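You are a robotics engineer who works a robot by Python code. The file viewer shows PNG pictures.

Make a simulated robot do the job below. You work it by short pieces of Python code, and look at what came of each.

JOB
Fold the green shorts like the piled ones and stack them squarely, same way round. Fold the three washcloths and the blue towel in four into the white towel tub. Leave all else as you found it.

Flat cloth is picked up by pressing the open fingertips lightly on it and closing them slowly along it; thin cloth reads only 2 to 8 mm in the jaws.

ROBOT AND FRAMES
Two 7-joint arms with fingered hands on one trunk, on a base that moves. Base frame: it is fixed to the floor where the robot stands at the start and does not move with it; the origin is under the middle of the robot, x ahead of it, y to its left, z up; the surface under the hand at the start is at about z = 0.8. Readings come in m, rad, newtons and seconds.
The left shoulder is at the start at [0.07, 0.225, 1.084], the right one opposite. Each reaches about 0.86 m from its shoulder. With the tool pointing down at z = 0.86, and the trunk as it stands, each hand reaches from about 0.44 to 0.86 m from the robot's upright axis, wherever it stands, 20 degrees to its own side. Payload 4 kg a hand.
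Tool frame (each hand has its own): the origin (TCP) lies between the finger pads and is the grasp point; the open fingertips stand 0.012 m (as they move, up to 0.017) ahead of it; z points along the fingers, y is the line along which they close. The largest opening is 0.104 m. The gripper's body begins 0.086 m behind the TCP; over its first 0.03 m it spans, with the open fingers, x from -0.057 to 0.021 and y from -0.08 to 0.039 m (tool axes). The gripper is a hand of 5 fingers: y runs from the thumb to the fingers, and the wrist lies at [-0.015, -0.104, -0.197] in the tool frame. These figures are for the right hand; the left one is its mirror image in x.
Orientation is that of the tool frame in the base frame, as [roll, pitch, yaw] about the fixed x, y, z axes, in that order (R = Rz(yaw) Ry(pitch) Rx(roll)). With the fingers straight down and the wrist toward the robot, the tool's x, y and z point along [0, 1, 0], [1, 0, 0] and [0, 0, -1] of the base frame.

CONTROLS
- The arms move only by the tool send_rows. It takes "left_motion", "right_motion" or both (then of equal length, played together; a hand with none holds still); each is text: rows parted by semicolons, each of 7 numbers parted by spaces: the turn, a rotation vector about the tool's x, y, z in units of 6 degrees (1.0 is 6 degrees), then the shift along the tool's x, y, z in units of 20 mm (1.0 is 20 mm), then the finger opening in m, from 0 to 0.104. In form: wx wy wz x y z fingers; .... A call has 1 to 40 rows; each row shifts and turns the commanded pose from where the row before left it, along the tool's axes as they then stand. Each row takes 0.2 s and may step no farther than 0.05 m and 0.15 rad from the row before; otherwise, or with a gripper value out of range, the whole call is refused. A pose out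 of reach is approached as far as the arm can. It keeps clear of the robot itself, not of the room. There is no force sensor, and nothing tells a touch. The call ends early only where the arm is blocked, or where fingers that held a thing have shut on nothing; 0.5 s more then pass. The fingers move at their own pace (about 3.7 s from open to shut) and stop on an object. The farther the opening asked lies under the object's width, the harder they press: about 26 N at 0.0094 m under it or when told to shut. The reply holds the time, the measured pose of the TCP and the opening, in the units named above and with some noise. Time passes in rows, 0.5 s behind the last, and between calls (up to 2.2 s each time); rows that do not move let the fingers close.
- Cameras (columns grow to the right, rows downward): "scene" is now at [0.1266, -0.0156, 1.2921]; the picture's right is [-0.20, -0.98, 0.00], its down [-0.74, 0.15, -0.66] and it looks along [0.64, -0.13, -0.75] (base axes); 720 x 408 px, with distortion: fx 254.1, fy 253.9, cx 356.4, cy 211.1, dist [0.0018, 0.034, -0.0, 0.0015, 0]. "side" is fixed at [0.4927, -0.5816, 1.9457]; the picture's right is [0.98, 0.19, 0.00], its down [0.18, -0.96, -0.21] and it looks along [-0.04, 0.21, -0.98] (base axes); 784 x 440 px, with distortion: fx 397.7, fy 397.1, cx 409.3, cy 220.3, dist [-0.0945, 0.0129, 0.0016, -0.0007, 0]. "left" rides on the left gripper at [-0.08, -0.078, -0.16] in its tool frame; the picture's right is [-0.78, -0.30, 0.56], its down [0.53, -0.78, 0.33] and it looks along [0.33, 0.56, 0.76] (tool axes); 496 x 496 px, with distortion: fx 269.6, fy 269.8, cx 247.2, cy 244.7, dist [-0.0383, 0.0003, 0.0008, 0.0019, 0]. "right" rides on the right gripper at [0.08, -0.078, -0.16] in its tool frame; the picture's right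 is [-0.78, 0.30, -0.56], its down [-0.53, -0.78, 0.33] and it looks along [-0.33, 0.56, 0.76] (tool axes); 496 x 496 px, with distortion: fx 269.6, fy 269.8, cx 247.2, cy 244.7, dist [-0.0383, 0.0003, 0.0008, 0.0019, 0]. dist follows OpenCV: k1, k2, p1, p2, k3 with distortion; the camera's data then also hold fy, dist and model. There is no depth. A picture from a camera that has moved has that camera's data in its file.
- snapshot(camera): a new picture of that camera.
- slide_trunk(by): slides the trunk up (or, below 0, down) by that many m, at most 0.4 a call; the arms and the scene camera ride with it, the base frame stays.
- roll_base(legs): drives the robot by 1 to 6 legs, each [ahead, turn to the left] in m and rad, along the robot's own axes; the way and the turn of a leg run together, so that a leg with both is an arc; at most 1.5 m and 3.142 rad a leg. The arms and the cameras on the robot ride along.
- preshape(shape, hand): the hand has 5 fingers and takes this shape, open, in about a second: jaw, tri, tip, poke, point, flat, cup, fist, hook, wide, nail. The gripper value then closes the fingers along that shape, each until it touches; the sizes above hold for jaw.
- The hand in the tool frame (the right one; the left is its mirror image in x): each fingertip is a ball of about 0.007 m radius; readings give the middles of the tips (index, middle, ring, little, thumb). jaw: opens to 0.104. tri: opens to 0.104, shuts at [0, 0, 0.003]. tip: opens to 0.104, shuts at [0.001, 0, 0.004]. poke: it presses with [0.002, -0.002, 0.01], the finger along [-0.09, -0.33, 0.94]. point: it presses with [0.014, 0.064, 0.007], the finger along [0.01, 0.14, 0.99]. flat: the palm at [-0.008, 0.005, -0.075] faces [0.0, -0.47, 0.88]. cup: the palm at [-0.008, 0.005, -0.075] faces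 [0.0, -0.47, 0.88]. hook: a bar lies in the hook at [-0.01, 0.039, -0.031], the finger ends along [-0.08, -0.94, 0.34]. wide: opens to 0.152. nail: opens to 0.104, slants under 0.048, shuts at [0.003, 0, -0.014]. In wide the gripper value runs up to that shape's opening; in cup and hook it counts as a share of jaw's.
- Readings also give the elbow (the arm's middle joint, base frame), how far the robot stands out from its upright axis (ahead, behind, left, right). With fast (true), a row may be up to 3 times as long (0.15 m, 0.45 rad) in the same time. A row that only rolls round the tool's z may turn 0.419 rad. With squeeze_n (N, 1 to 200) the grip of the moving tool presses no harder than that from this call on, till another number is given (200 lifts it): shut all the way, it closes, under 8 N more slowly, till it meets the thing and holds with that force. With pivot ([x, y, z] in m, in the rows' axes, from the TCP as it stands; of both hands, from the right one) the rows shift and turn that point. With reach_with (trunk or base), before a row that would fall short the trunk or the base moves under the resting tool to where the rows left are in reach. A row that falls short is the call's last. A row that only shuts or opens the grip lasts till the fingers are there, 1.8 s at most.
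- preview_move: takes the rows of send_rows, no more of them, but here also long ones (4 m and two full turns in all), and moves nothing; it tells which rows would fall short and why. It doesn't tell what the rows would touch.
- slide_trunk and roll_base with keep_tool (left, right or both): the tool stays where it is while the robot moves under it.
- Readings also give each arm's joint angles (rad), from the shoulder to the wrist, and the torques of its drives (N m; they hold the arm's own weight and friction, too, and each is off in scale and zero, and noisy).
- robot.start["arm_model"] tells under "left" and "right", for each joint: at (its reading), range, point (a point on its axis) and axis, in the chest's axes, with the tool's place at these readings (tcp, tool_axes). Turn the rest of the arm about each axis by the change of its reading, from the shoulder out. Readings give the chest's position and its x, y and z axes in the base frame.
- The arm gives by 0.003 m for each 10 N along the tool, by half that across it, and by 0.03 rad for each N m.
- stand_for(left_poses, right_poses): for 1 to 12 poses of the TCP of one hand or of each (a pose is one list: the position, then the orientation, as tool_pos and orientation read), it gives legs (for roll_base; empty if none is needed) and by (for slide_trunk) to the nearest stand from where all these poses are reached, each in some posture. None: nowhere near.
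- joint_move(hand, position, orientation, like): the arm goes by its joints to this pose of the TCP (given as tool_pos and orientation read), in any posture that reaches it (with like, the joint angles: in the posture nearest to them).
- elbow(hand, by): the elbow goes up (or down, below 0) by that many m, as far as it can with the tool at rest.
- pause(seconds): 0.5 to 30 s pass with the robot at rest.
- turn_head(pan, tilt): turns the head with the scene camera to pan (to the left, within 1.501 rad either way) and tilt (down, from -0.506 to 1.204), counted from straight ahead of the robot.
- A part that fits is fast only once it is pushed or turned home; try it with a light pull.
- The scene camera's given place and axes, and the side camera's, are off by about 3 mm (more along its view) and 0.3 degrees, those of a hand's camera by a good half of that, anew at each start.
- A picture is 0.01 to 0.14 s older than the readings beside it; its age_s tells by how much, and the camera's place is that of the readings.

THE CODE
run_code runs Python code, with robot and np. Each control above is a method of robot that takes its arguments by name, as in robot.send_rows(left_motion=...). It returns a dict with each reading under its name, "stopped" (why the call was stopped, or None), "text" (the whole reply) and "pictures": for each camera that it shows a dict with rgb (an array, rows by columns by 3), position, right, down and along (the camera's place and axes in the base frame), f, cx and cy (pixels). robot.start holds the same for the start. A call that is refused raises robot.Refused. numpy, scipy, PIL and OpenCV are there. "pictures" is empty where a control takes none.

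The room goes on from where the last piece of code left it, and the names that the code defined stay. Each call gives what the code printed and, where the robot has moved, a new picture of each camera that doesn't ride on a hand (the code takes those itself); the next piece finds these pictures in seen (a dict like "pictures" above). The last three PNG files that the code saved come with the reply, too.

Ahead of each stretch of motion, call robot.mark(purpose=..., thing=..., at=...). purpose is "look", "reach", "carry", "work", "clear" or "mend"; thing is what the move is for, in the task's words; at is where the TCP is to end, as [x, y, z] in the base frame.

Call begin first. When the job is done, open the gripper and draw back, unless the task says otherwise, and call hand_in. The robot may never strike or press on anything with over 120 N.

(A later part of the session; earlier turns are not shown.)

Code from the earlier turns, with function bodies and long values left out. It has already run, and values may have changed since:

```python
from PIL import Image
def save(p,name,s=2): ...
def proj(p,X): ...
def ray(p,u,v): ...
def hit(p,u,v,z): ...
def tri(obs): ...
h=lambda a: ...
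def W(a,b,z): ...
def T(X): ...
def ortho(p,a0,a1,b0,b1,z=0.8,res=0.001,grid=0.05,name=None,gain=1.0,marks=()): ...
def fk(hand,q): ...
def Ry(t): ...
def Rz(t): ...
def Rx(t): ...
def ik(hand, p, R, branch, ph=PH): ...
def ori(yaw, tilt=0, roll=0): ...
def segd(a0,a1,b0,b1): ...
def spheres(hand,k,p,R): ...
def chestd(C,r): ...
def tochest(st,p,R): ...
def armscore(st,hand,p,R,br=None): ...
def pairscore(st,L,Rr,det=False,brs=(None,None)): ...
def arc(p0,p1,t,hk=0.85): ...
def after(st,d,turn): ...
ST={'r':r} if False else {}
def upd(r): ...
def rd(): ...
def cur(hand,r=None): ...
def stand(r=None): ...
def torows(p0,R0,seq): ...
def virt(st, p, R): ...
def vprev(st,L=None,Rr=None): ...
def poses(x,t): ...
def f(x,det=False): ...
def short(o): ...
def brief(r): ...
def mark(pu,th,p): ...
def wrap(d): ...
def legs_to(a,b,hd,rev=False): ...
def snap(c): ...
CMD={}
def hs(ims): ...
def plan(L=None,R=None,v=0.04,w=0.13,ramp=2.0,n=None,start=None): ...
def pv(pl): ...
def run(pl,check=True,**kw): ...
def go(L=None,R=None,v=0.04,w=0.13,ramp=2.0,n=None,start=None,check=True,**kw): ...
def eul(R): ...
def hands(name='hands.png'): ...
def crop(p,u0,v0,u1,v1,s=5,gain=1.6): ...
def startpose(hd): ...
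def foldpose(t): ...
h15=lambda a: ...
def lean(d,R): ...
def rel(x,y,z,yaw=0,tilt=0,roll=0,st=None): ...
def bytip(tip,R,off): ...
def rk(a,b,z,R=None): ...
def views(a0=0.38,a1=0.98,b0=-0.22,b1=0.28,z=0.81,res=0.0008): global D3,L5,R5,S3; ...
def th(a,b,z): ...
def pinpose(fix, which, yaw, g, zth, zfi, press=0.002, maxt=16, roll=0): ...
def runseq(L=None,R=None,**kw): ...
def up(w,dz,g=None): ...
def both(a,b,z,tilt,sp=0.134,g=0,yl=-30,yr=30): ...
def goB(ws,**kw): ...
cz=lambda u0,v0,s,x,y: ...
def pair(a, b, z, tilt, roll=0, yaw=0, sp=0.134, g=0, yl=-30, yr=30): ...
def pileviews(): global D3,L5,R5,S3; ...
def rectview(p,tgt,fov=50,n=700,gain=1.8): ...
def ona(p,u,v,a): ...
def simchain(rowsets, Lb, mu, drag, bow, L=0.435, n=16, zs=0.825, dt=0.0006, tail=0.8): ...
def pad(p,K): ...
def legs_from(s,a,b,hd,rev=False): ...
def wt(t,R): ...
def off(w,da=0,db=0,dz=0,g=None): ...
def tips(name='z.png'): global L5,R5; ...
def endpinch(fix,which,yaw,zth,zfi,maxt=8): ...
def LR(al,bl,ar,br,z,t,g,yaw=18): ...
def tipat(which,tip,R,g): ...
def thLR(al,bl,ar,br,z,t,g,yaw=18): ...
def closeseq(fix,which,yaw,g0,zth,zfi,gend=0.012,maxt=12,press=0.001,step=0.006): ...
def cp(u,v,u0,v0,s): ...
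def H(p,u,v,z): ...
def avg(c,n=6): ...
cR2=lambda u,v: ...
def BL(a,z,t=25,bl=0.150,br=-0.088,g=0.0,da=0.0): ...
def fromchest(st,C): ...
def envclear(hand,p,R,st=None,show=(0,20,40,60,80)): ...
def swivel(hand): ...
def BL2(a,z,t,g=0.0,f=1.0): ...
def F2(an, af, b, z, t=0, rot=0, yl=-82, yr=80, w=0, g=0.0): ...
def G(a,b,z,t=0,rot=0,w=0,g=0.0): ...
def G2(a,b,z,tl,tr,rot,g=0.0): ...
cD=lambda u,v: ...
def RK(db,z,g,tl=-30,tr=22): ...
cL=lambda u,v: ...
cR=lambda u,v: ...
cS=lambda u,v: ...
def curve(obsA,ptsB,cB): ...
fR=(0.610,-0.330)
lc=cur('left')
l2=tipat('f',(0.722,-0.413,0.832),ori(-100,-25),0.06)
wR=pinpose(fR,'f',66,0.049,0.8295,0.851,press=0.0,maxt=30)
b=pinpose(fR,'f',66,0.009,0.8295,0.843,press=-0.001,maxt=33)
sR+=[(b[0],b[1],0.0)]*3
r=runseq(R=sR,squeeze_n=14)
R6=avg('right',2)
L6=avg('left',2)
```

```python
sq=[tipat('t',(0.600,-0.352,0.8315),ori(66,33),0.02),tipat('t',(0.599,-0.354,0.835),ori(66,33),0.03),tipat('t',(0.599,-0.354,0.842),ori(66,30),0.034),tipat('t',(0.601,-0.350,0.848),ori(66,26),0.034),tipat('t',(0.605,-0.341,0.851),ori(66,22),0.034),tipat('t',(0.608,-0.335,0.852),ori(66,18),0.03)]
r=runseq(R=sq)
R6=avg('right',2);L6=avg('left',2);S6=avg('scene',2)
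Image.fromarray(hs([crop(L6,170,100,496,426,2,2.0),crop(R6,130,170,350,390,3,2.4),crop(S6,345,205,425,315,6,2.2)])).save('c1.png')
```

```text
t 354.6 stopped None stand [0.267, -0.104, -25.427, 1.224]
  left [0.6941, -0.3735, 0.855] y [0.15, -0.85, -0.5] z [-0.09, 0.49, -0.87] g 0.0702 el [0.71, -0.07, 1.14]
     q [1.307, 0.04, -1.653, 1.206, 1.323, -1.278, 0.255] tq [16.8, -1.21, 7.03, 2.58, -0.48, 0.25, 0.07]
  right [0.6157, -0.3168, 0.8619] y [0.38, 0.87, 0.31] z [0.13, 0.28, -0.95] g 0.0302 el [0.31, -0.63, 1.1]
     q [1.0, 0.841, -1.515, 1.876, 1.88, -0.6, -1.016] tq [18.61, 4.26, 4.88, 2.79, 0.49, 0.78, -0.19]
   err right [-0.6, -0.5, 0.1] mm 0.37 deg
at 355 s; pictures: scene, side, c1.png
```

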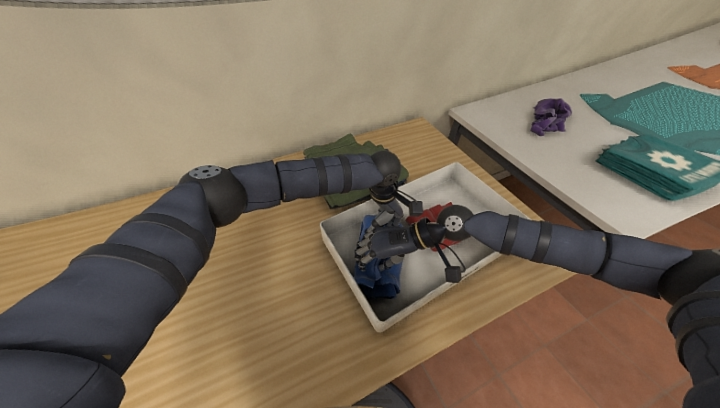

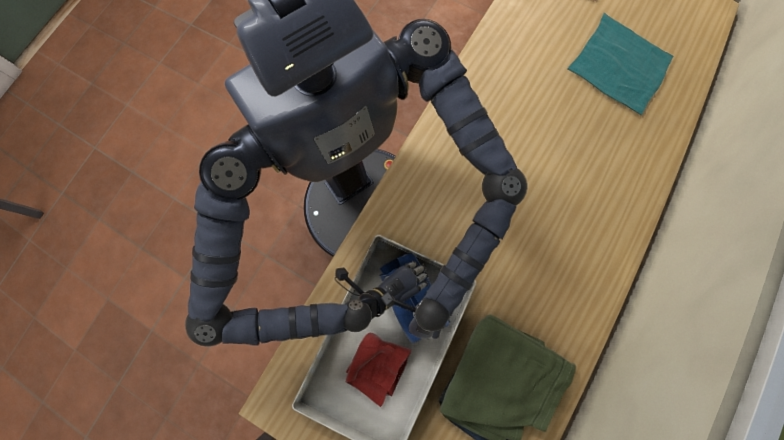

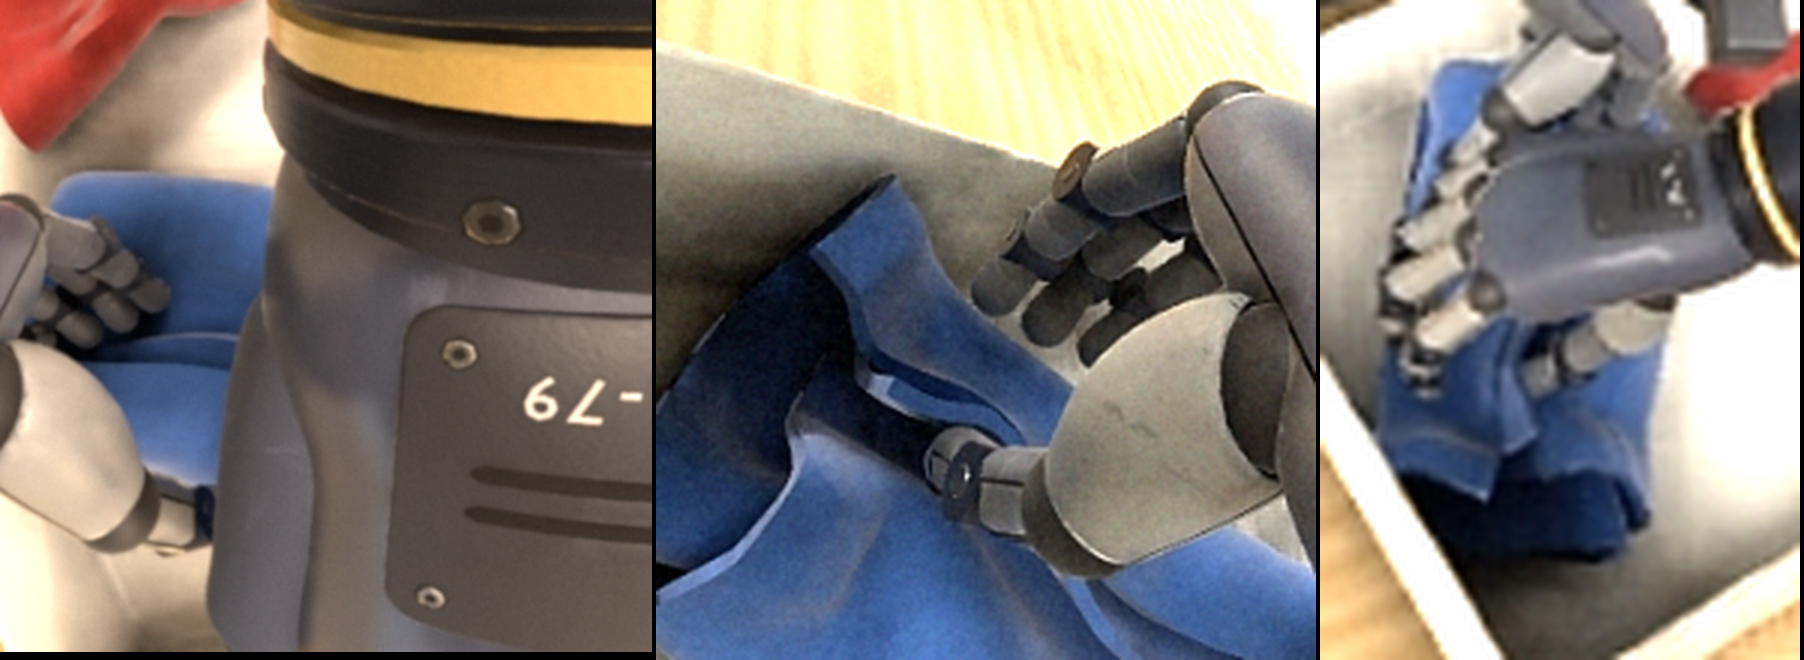

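```python
sq=[tipat('t',(0.610,-0.331,0.850),ori(66,22),0.028),tipat('t',(0.612,-0.326,0.850),ori(66,27),0.02),tipat('t',(0.614,-0.322,0.851),ori(66,30),0.01)]
sq+=[(sq[-1][0],sq[-1][1],0.0)]*3
r=runseq(R=sq,squeeze_n=14);print(r['right_fingertips'])
R6=avg('right',2);L6=avg('left',2);S6=avg('scene',2)
Image.fromarray(hs([crop(R6,150,190,330,370,4.5,2.6),crop(S6,345,225,425,315,8,2.2)])).save('c1.png')
```

```text
t 357.6 stopped None stand [0.267, -0.105, -25.427, 1.224]
  left [0.6941, -0.3736, 0.855] y [0.15, -0.85, -0.5] z [-0.09, 0.49, -0.87] g 0.0696 el [0.71, -0.07, 1.14]
     q [1.309, 0.04, -1.653, 1.208, 1.323, -1.279, 0.255] tq [16.63, -1.32, 6.99, 2.12, -0.4, 0.21, 0.01]
  right [0.6177, -0.3136, 0.8603] y [0.35, 0.79, 0.5] z [0.2, 0.46, -0.87] g 0.0 el [0.28, -0.62, 1.06]
     q [0.784, 0.846, -1.325, 1.785, 2.21, -0.639, -1.431] tq [17.95, 5.14, 4.68, 3.72, 0.56, 0.37, -0.01]
   err right [-0.1, -0.1, 0.5] mm 0.2 deg
[[0.006, 0.0036, 0.0034], [-0.0113, 0.0031, 0.0051], [-0.0277, -0.0006, 0.0015], [-0.0431, 0.002, -0.0118], [-0.0002, -0.009, 0.004]]
at 358 s; pictures: scene, side, c1.png
```

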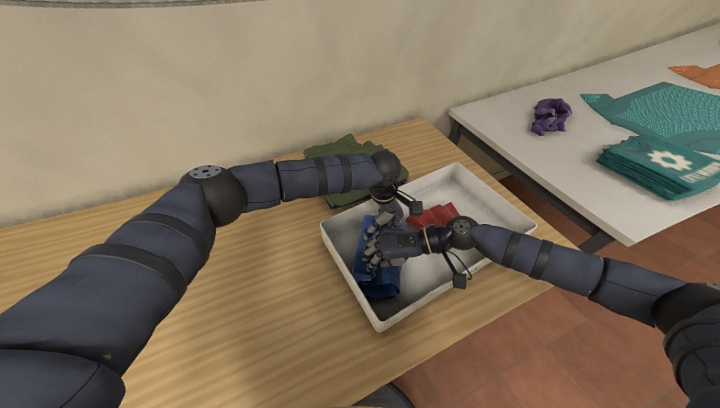

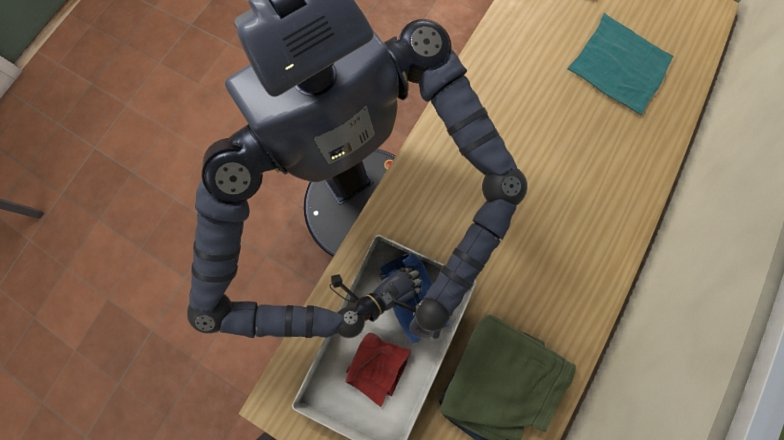

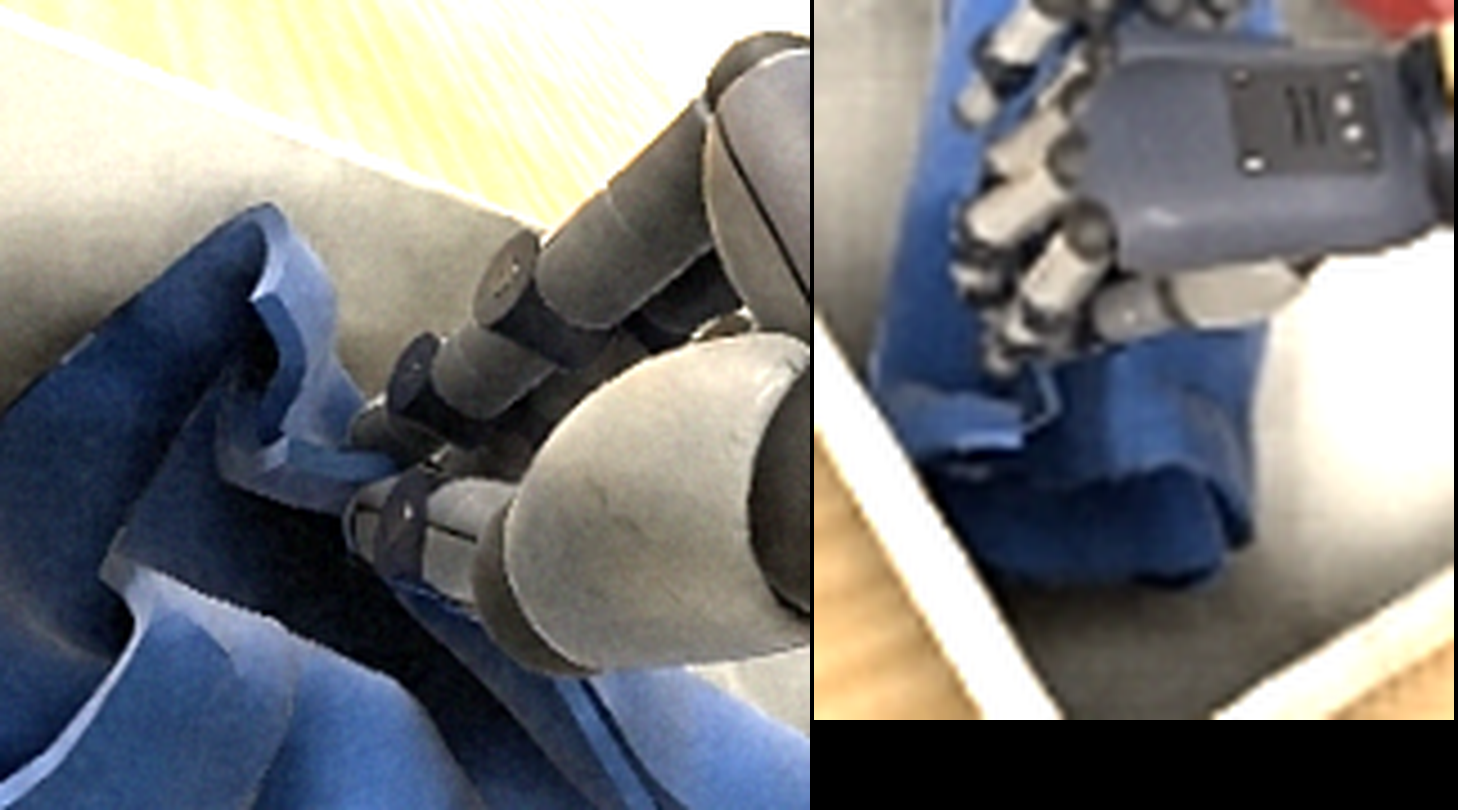

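```python
R_=ori(66,22);p0=CMD['right'][0]
sq=[(p0+[0,0.0,0.0],ori(66,27),0.018),(p0+[0.001,0.003,-0.004],R_,0.02),(p0+[0.003,0.007,-0.010],R_,0.02),(p0+[0.004,0.009,-0.015],R_,0.02)]
r=runseq(R=sq)
R6=avg('right',2);S6=avg('scene',2);a1=hs([crop(R6,150,190,330,370,4,2.6),crop(S6,345,225,425,315,8,2.2)]);Image.fromarray(a1).save('c1.png')
```

```text
t 358.8 stopped None stand [0.267, -0.104, -25.431, 1.224]
  left [0.6943, -0.3734, 0.855] y [0.15, -0.85, -0.5] z [-0.09, 0.49, -0.87] g 0.0696 el [0.71, -0.07, 1.14]
     q [1.309, 0.04, -1.653, 1.208, 1.323, -1.279, 0.255] tq [16.51, -1.57, 6.91, 2.43, -0.33, 0.25, 0.06]
  right [0.6213, -0.3044, 0.8453] y [0.37, 0.85, 0.37] z [0.15, 0.34, -0.93] g 0.0212 el [0.31, -0.62, 1.08]
     q [0.916, 0.805, -1.478, 1.813, 1.979, -0.574, -1.168] tq [19.73, 3.18, 4.38, 3.8, 0.44, 0.79, -0.06]
   err right [-0.5, 0.1, 0.5] mm 0.35 deg
at 359 s; pictures: scene, side, c1.png
```

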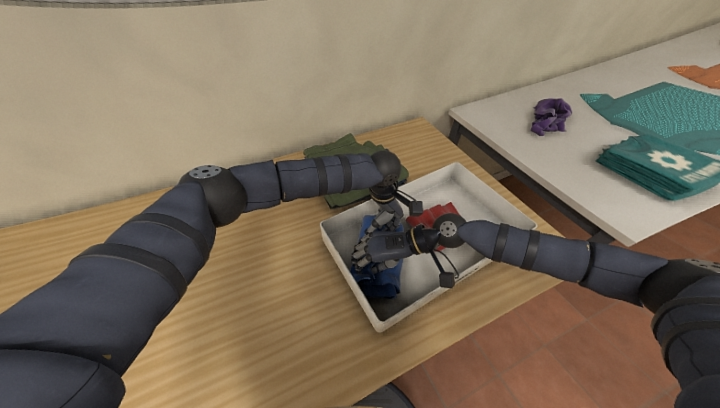

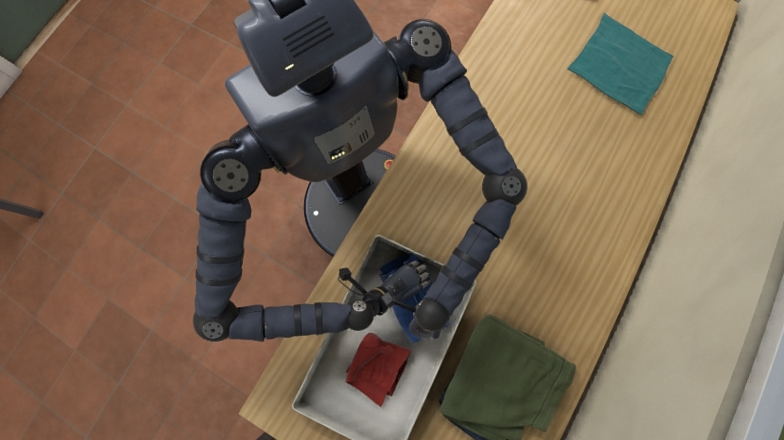

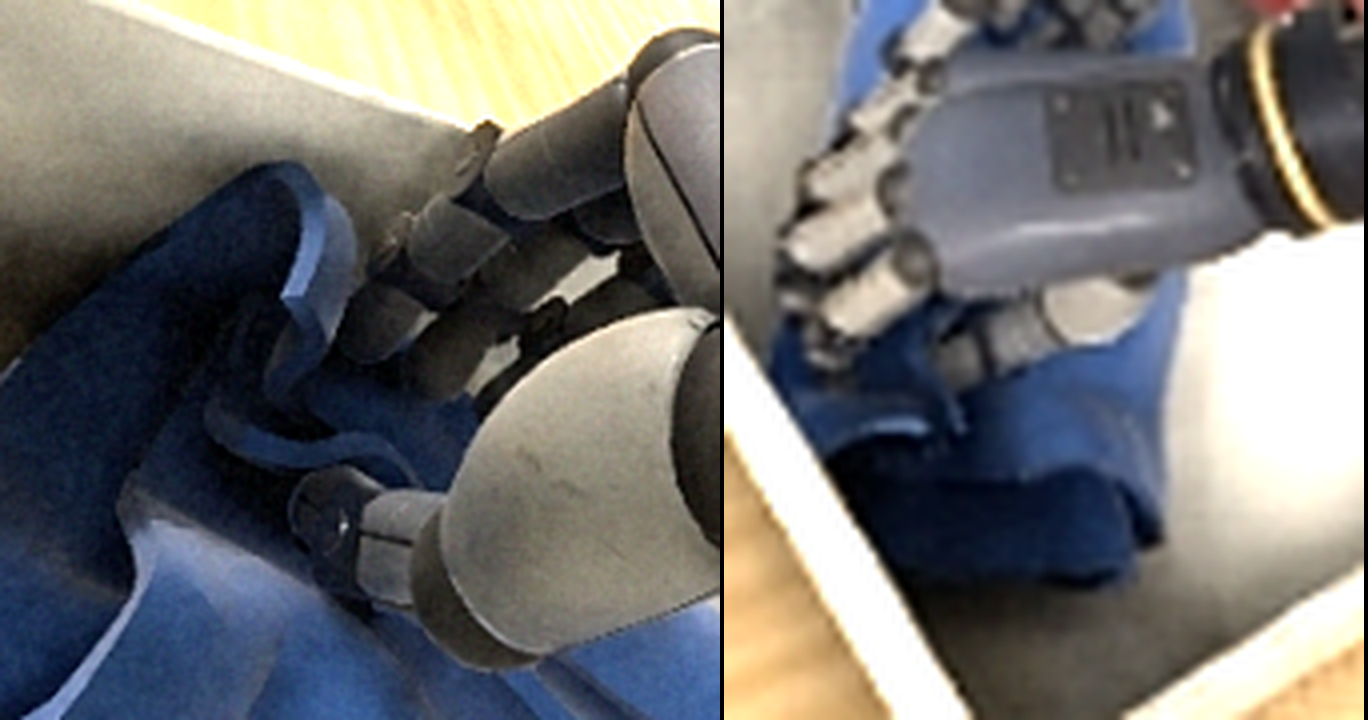

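```python
p0=CMD['right'][0]
r=runseq(R=[(p0+[-0.001,-0.003,-0.001],ori(66,25),0.0)]*3,squeeze_n=14);print(r['right_fingertips'])
r=go(R=[(p0+[-0.008,-0.012,0.02],ori(68,18),0.0),(p0+[-0.018,-0.03,0.05],ori(70,8),0.0)],v=0.015);print(r['right_fingertips'])
R6=avg('right',2);L6=avg('left',2);S6=avg('scene',2)
Image.fromarray(hs([crop(L6,170,100,496,426,2,2.0),crop(R6,130,170,350,390,3,2.4),crop(S6,345,205,425,315,6,2.2)])).save('c1.png')
```

```text
t 359.9 stopped None stand [0.267, -0.105, -25.427, 1.224]
  left [0.694, -0.3736, 0.855] y [0.15, -0.85, -0.5] z [-0.09, 0.49, -0.87] g 0.0696 el [0.71, -0.07, 1.14]
     q [1.309, 0.04, -1.653, 1.208, 1.323, -1.279, 0.255] tq [16.57, -1.76, 7.15, 1.49, -0.34, 0.29, 0.02]
  right [0.6207, -0.3081, 0.8448] y [0.36, 0.83, 0.42] z [0.17, 0.38, -0.91] g 0.0 el [0.3, -0.62, 1.07]
     q [0.852, 0.815, -1.414, 1.789, 2.066, -0.597, -1.286] tq [18.66, 3.96, 4.49, 3.82, 0.51, 0.54, -0.09]
   err right [-0.1, -0.6, 1.0] mm 0.35 deg
[[0.0056, 0.0054, 0.0044], [-0.011, 0.0066, 0.0048], [-0.0274, 0.0007, 0.0017], [-0.0421, 0.0053, -0.0121], [-0.0007, -0.0094, 0.0044]]
t 361.8 stopped None stand [0.267, -0.104, -25.427, 1.224]
  left [0.6942, -0.3735, 0.855] y [0.15, -0.85, -0.5] z [-0.09, 0.49, -0.87] g 0.0696 el [0.71, -0.07, 1.14]
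     q [1.309, 0.04, -1.651, 1.208, 1.323, -1.279, 0.255] tq [16.42, -1.17, 6.92, 1.67, -0.4, 0.19, 0.1]
  right [0.6032, -0.335, 0.895] y [0.33, 0.93, 0.14] z [0.04, 0.13, -0.99] g 0.0 el [0.33, -0.64, 1.14]
     q [1.208, 0.853, -1.602, 1.957, 1.785, -0.75, -0.817] tq [20.3, 3.16, 5.53, 2.43, 0.51, 0.78, -0.07]
   err right [-0.6, -0.5, 0.2] mm 0.32 deg
[[0.0057, 0.0031, 0.0037], [-0.0106, 0.0028, 0.0043], [-0.0282, -0.0003, 0.0007], [-0.0431, 0.0029, -0.0115], [-0.001, -0.0072, 0.0042]]
at 362 s; pictures: scene, side, c1.png
```

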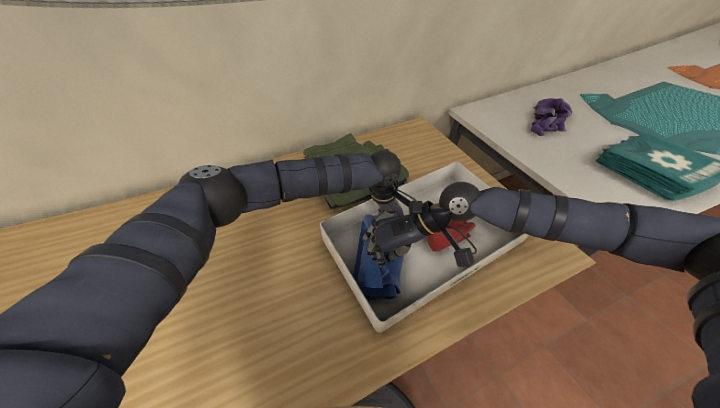

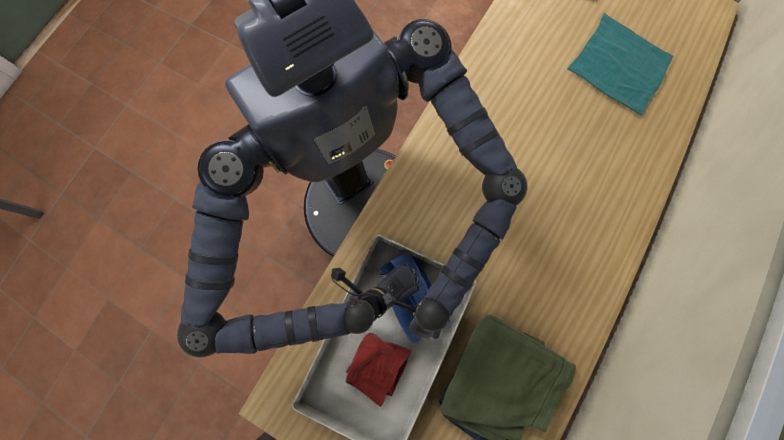

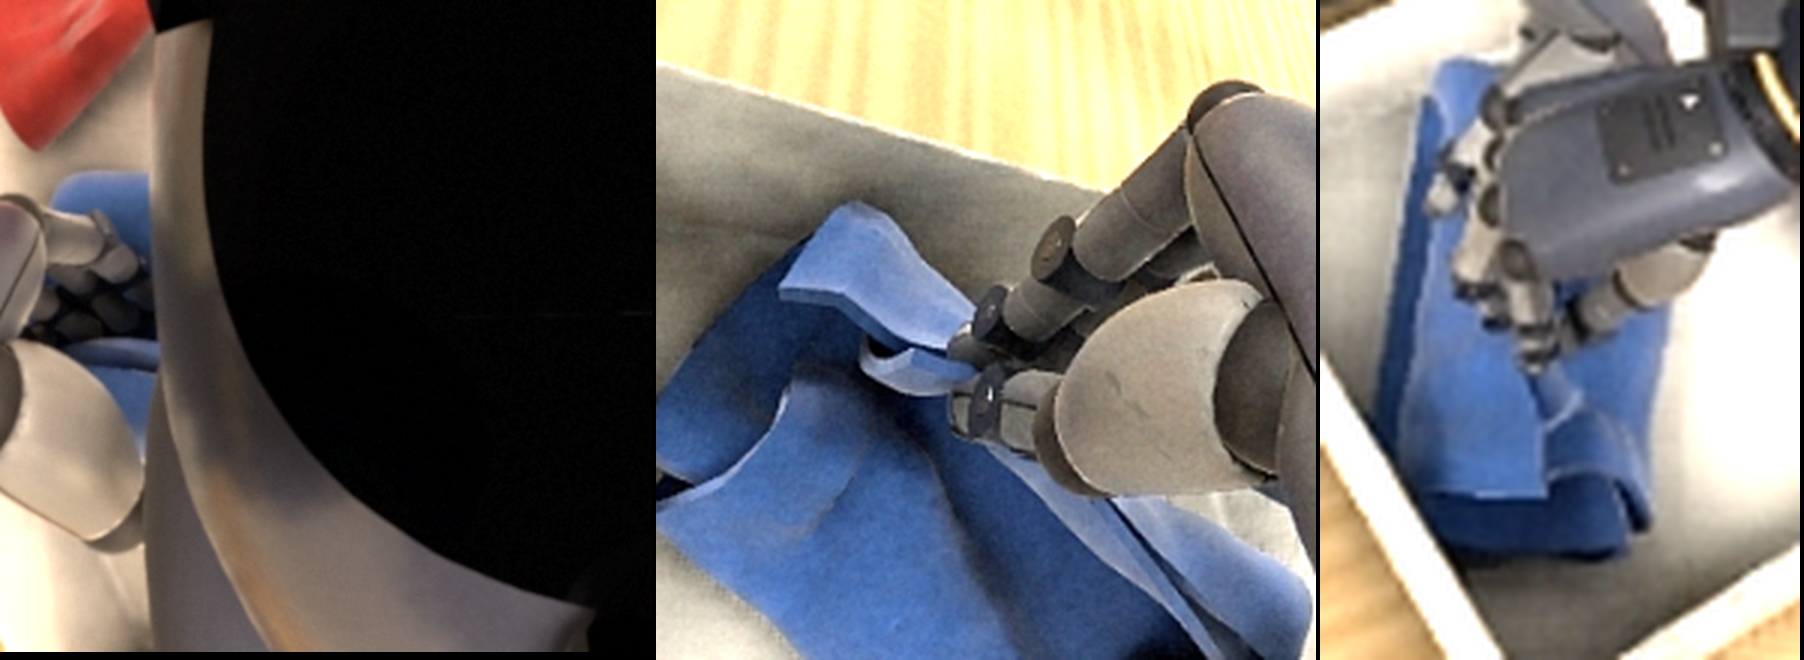

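```python
mark('mend','blue towel',(0.60,-0.33,0.90))
Lw=[((0.70,-0.372,0.875),ori(-82,-26),0.065),((0.735,-0.365,0.905),ori(-100,-5),0.06)]
Rw=[((0.575,-0.34,0.897),ori(70,10),0.04),((0.565,-0.36,0.905),ori(68,14),0.055)]
print([round(float(pairscore(stand(),(np.array(l[0]),l[1]),(np.array(q[0]),q[1]))),3) for l,q in zip(Lw,Rw)])
r=go(L=Lw,R=Rw,v=0.02,w=0.1)
R6=avg('right',3);L6=avg('left',3);D6=avg('side',3);S6=avg('scene',3)
Image.fromarray(hs([crop(L6,150,150,496,496,2.2,2.0),crop(R6,100,170,400,470,2.6,2.2)])).save('c1.png')
Image.fromarray(hs([ortho(p_,0.50,0.80,-0.52,-0.23,z=0.835,res=0.0006,gain=1.9) for p_ in(S6,D6,L6,R6)])).save('o1.png')
```

```text
[0.006, 0.076]
t 363.9 stopped None stand [0.267, -0.105, -25.427, 1.224]
  left [0.7353, -0.3657, 0.9047] y [-0.17, -0.98, -0.09] z [0.02, 0.09, -1.0] g 0.0592 el [0.74, 0.03, 1.13]
     q [1.264, 0.356, -1.482, 1.477, 1.401, -0.979, -0.222] tq [16.84, -0.8, 7.68, 2.98, -0.2, 0.79, 0.1]
  right [0.5646, -0.3608, 0.9054] y [0.36, 0.9, 0.24] z [0.09, 0.22, -0.97] g 0.0536 el [0.26, -0.66, 1.15]
     q [1.127, 1.051, -1.555, 2.051, 1.941, -0.695, -1.018] tq [17.45, 4.35, 4.94, 2.67, 0.5, 0.7, -0.04]
   err left [0.3, -0.7, -0.3] mm 0.24 deg
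   err right [-0.4, -0.8, 0.4] mm 0.22 deg
at 364 s; pictures: scene, side, c1.png, o1.png
```

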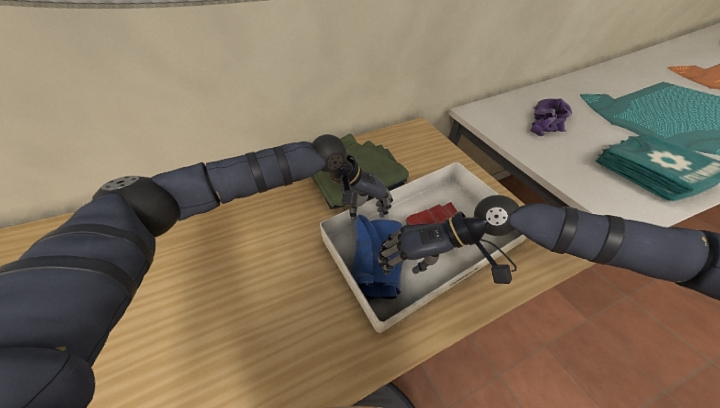

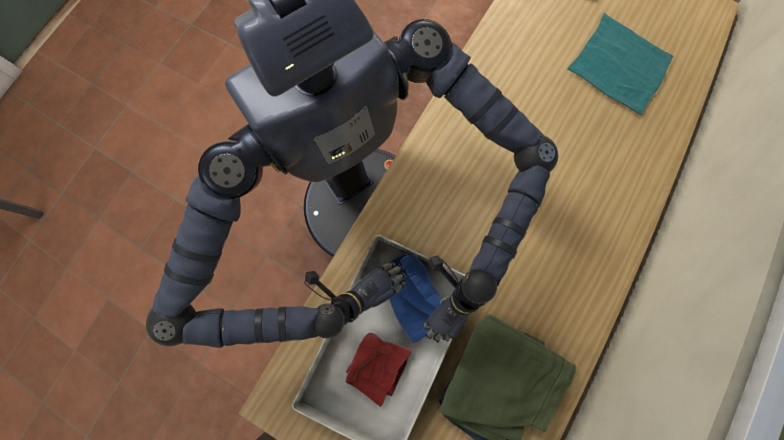

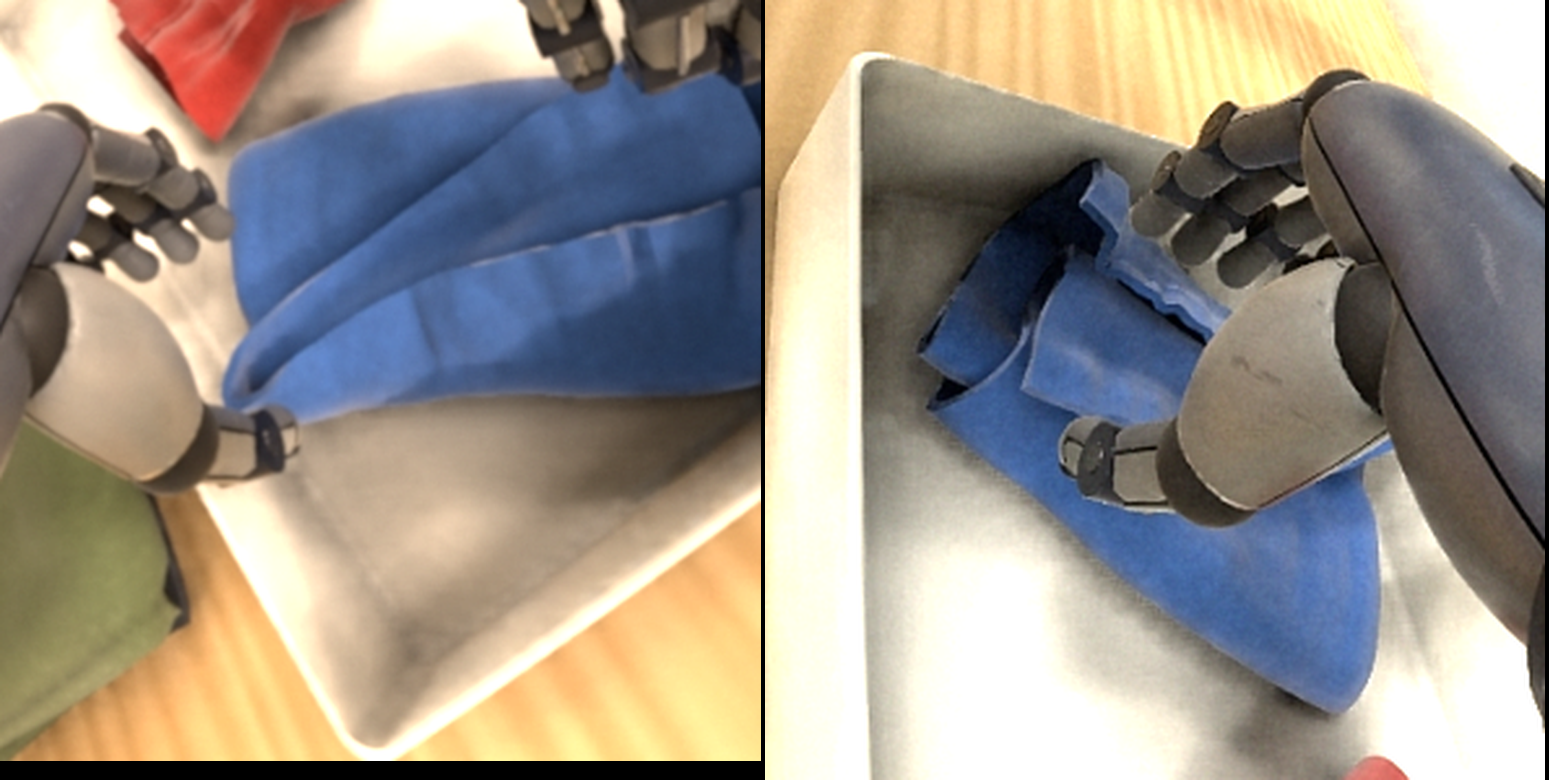

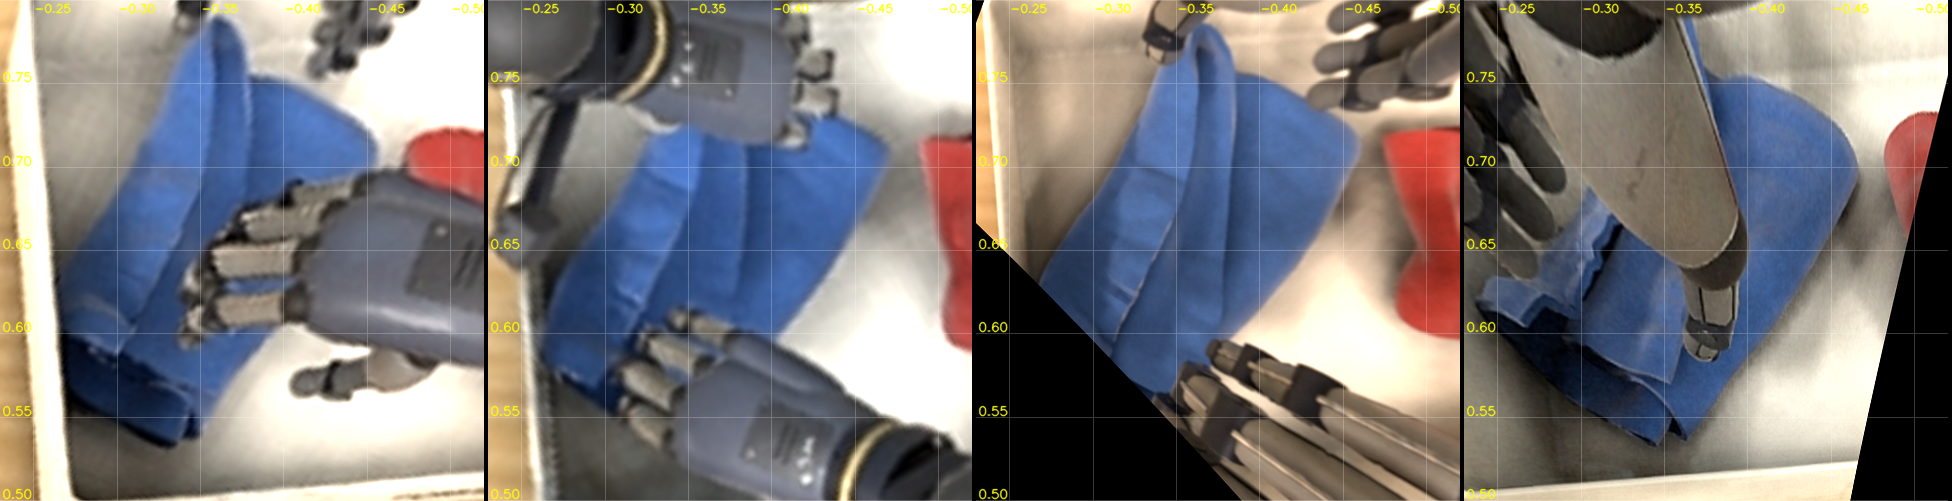

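```python
Image.fromarray(hs([crop(S6,345,205,415,305,8,2.2),crop(L6,230,230,400,360,5,2.2)])).save('c1.png')
cL=lambda u,v:(L6,*cp(u,v,150,150,2.2))
def So(a,b): return (S6,*proj(S6,W(a,b,0.835)))
X,e=tri([cL(228,395),So(0.789,-0.359)]);print(T(X).round(3),e)
for z in(0.85,0.86,0.87,0.88):print(z,[H(*cL(u,v),z).tolist() for u,v in[(228,395),(262,320),(330,275),(330,335),(400,292)]])
```

```text
[ 0.762 -0.35   0.876] [array([3.3, 4.4]), array([ 1.3, -0.8])]
0.85 [[0.775, -0.363, 0.85], [0.745, -0.378, 0.85], [0.71, -0.374, 0.85], [0.725, -0.356, 0.85], [0.693, -0.352, 0.85]]
0.86 [[0.77, -0.36, 0.86], [0.741, -0.374, 0.86], [0.708, -0.37, 0.86], [0.722, -0.353, 0.86], [0.692, -0.349, 0.86]]
0.87 [[0.765, -0.356, 0.87], [0.738, -0.37, 0.87], [0.706, -0.366, 0.87], [0.719, -0.35, 0.87], [0.691, -0.346, 0.87]]
0.88 [[0.76, -0.353, 0.88], [0.734, -0.366, 0.88], [0.704, -0.363, 0.88], [0.717, -0.346, 0.88], [0.69, -0.343, 0.88]]
at 364 s; pictures: c1.png
```

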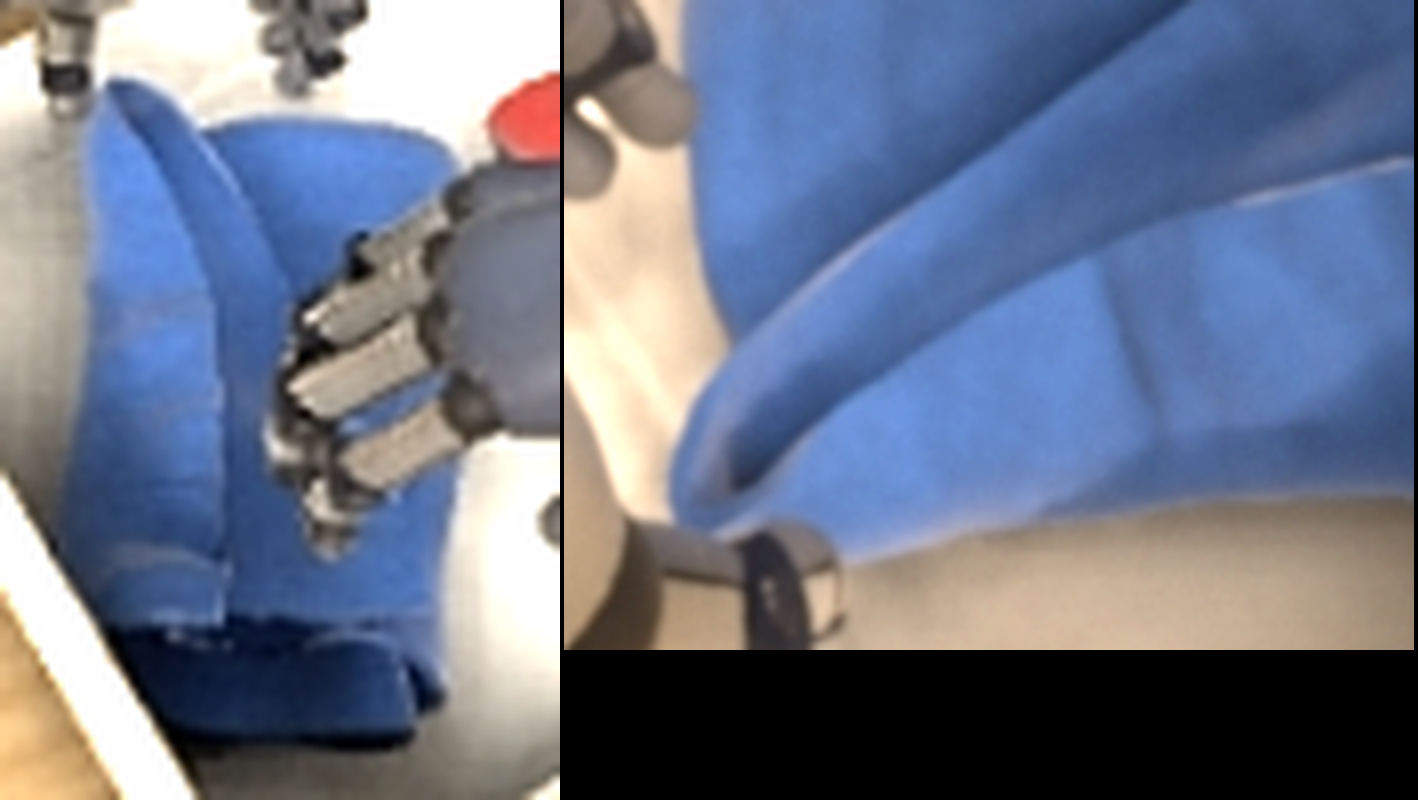

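```python
RL=wt(10,ori(-97,-10))
Lw=[((0.728,-0.354,0.88),RL,0.044),((0.728,-0.353,0.849),RL,0.044)]
Rw=[((0.555,-0.39,0.925),ori(68,14),0.055),((0.55,-0.42,0.945),ori(66,14),0.055)]
print([round(float(pairscore(stand(),(np.array(l[0]),l[1]),(np.array(q[0]),q[1]))),3) for l,q in zip(Lw,Rw)])
mark('mend','blue towel',(0.728,-0.353,0.849))
r=go(L=Lw,R=Rw,v=0.018,w=0.1)
L6=avg('left',2);S6=avg('scene',2);R6=avg('right',2)
Image.fromarray(hs([crop(L6,170,190,370,390,3.6,2.0),crop(S6,345,195,425,285,8,2.2)])).save('c1.png')
```

```text
[0.068, 0.07]
t 365.7 stopped None stand [0.267, -0.105, -25.423, 1.224]
  left [0.7281, -0.3534, 0.8487] y [-0.08, -0.98, -0.19] z [0.19, 0.17, -0.97] g 0.0436 el [0.74, 0.02, 1.12]
     q [1.239, 0.325, -1.63, 1.552, 1.059, -0.96, 0.054] tq [15.97, -0.92, 7.15, 2.01, -0.51, 0.56, 0.17]
  right [0.5498, -0.4205, 0.9454] y [0.39, 0.89, 0.25] z [0.1, 0.22, -0.97] g 0.0536 el [0.21, -0.66, 1.17]
     q [1.145, 1.215, -1.449, 2.046, 2.11, -0.833, -1.14] tq [16.32, 4.92, 5.31, 0.84, 0.55, 0.69, 0.0]
   err left [0.1, -0.4, -0.3] mm 0.41 deg
   err right [-0.2, -0.5, 0.4] mm 0.34 deg
at 366 s; pictures: scene, side, c1.png
```

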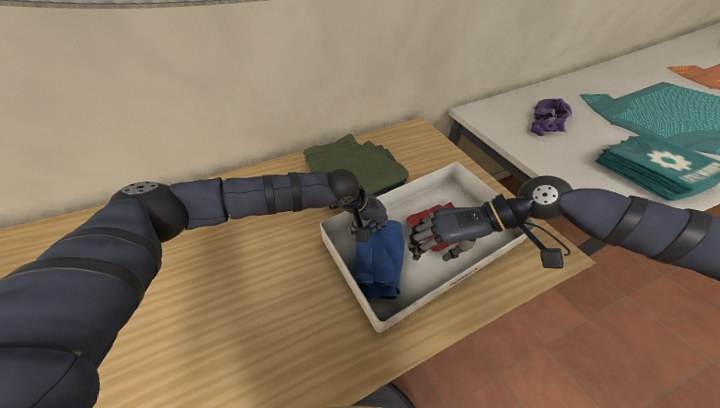

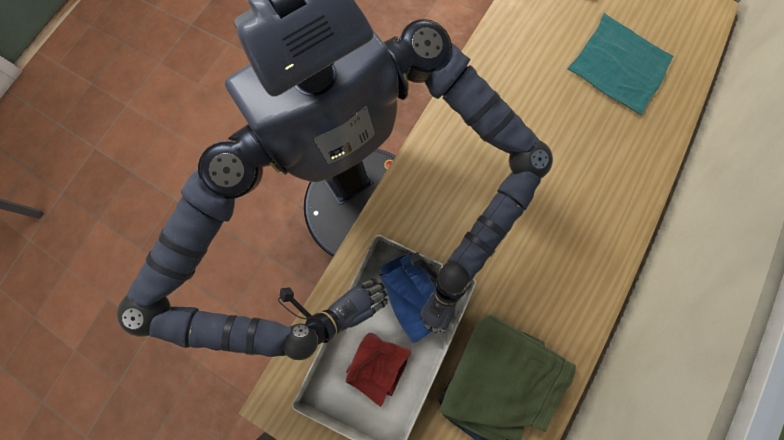

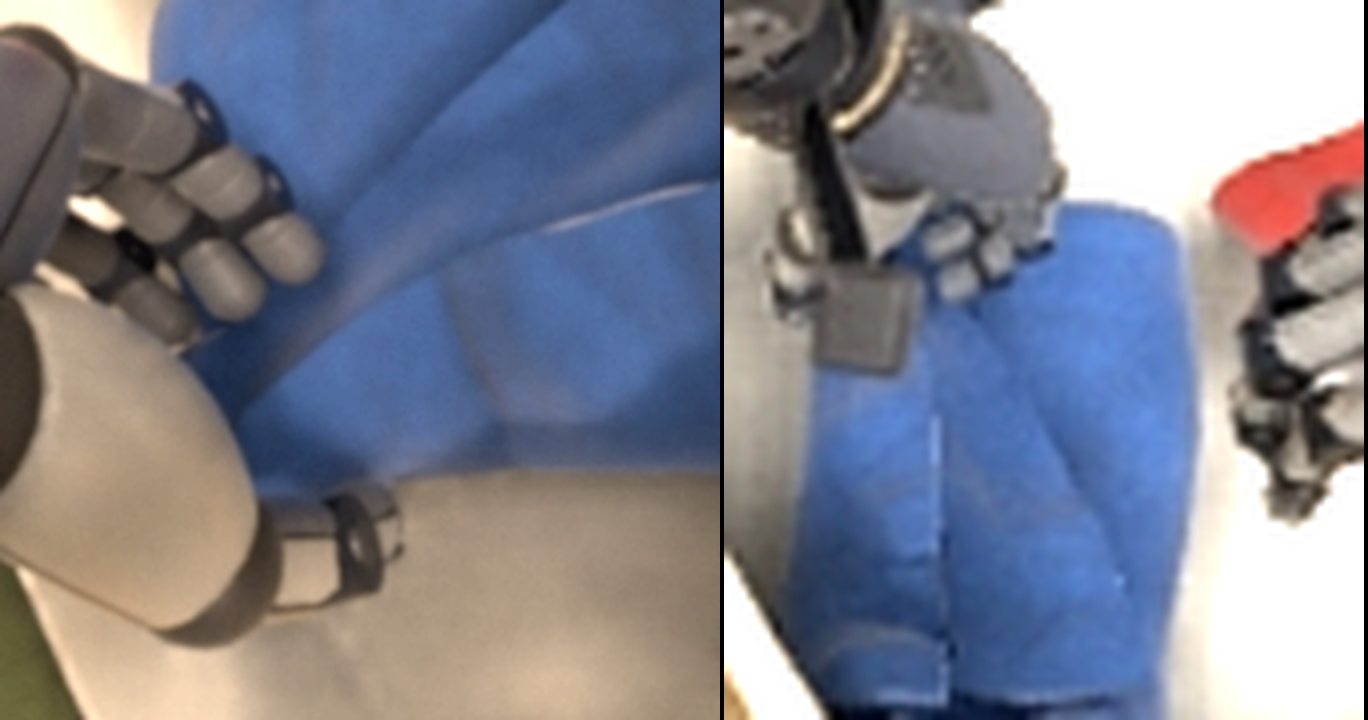

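```python
RL=wt(5,ori(-97,-12))
r=runseq(L=[(np.array((0.730,-0.357,0.851)),wt(8,ori(-97,-10)),0.058),(np.array((0.731,-0.358,0.847)),RL,0.058),(np.array((0.731,-0.358,0.845)),RL,0.058)])
L6=avg('left',2);S6=avg('scene',2);R6=avg('right',2)
p,R=cur('left');print([(p+R@np.array(f)).round(3).tolist() for f in ST['r']['left_fingertips']])
Image.fromarray(hs([crop(L6,170,190,370,390,3.6,2.0),crop(S6,345,195,425,285,8,2.2)])).save('c1.png')
```

```text
t 366.8 stopped None stand [0.267, -0.104, -25.427, 1.224]
  left [0.7316, -0.3582, 0.8446] y [-0.1, -0.97, -0.22] z [0.12, 0.21, -0.97] g 0.057 el [0.73, 0.01, 1.12]
     q [1.236, 0.288, -1.607, 1.443, 1.196, -0.976, -0.054] tq [15.83, -1.69, 7.1, 2.61, -0.45, 0.64, 0.14]
  right [0.5497, -0.4202, 0.9454] y [0.39, 0.89, 0.24] z [0.1, 0.22, -0.97] g 0.0536 el [0.21, -0.66, 1.17]
     q [1.145, 1.215, -1.45, 2.046, 2.11, -0.833, -1.14] tq [14.88, 4.69, 5.36, 1.51, 0.54, 0.7, -0.1]
   err left [0.6, -0.2, -0.4] mm 0.34 deg
[[0.723, -0.391, 0.832], [0.74, -0.393, 0.834], [0.756, -0.398, 0.839], [0.768, -0.403, 0.852], [0.735, -0.321, 0.849]]
at 367 s; pictures: scene, side, c1.png
```

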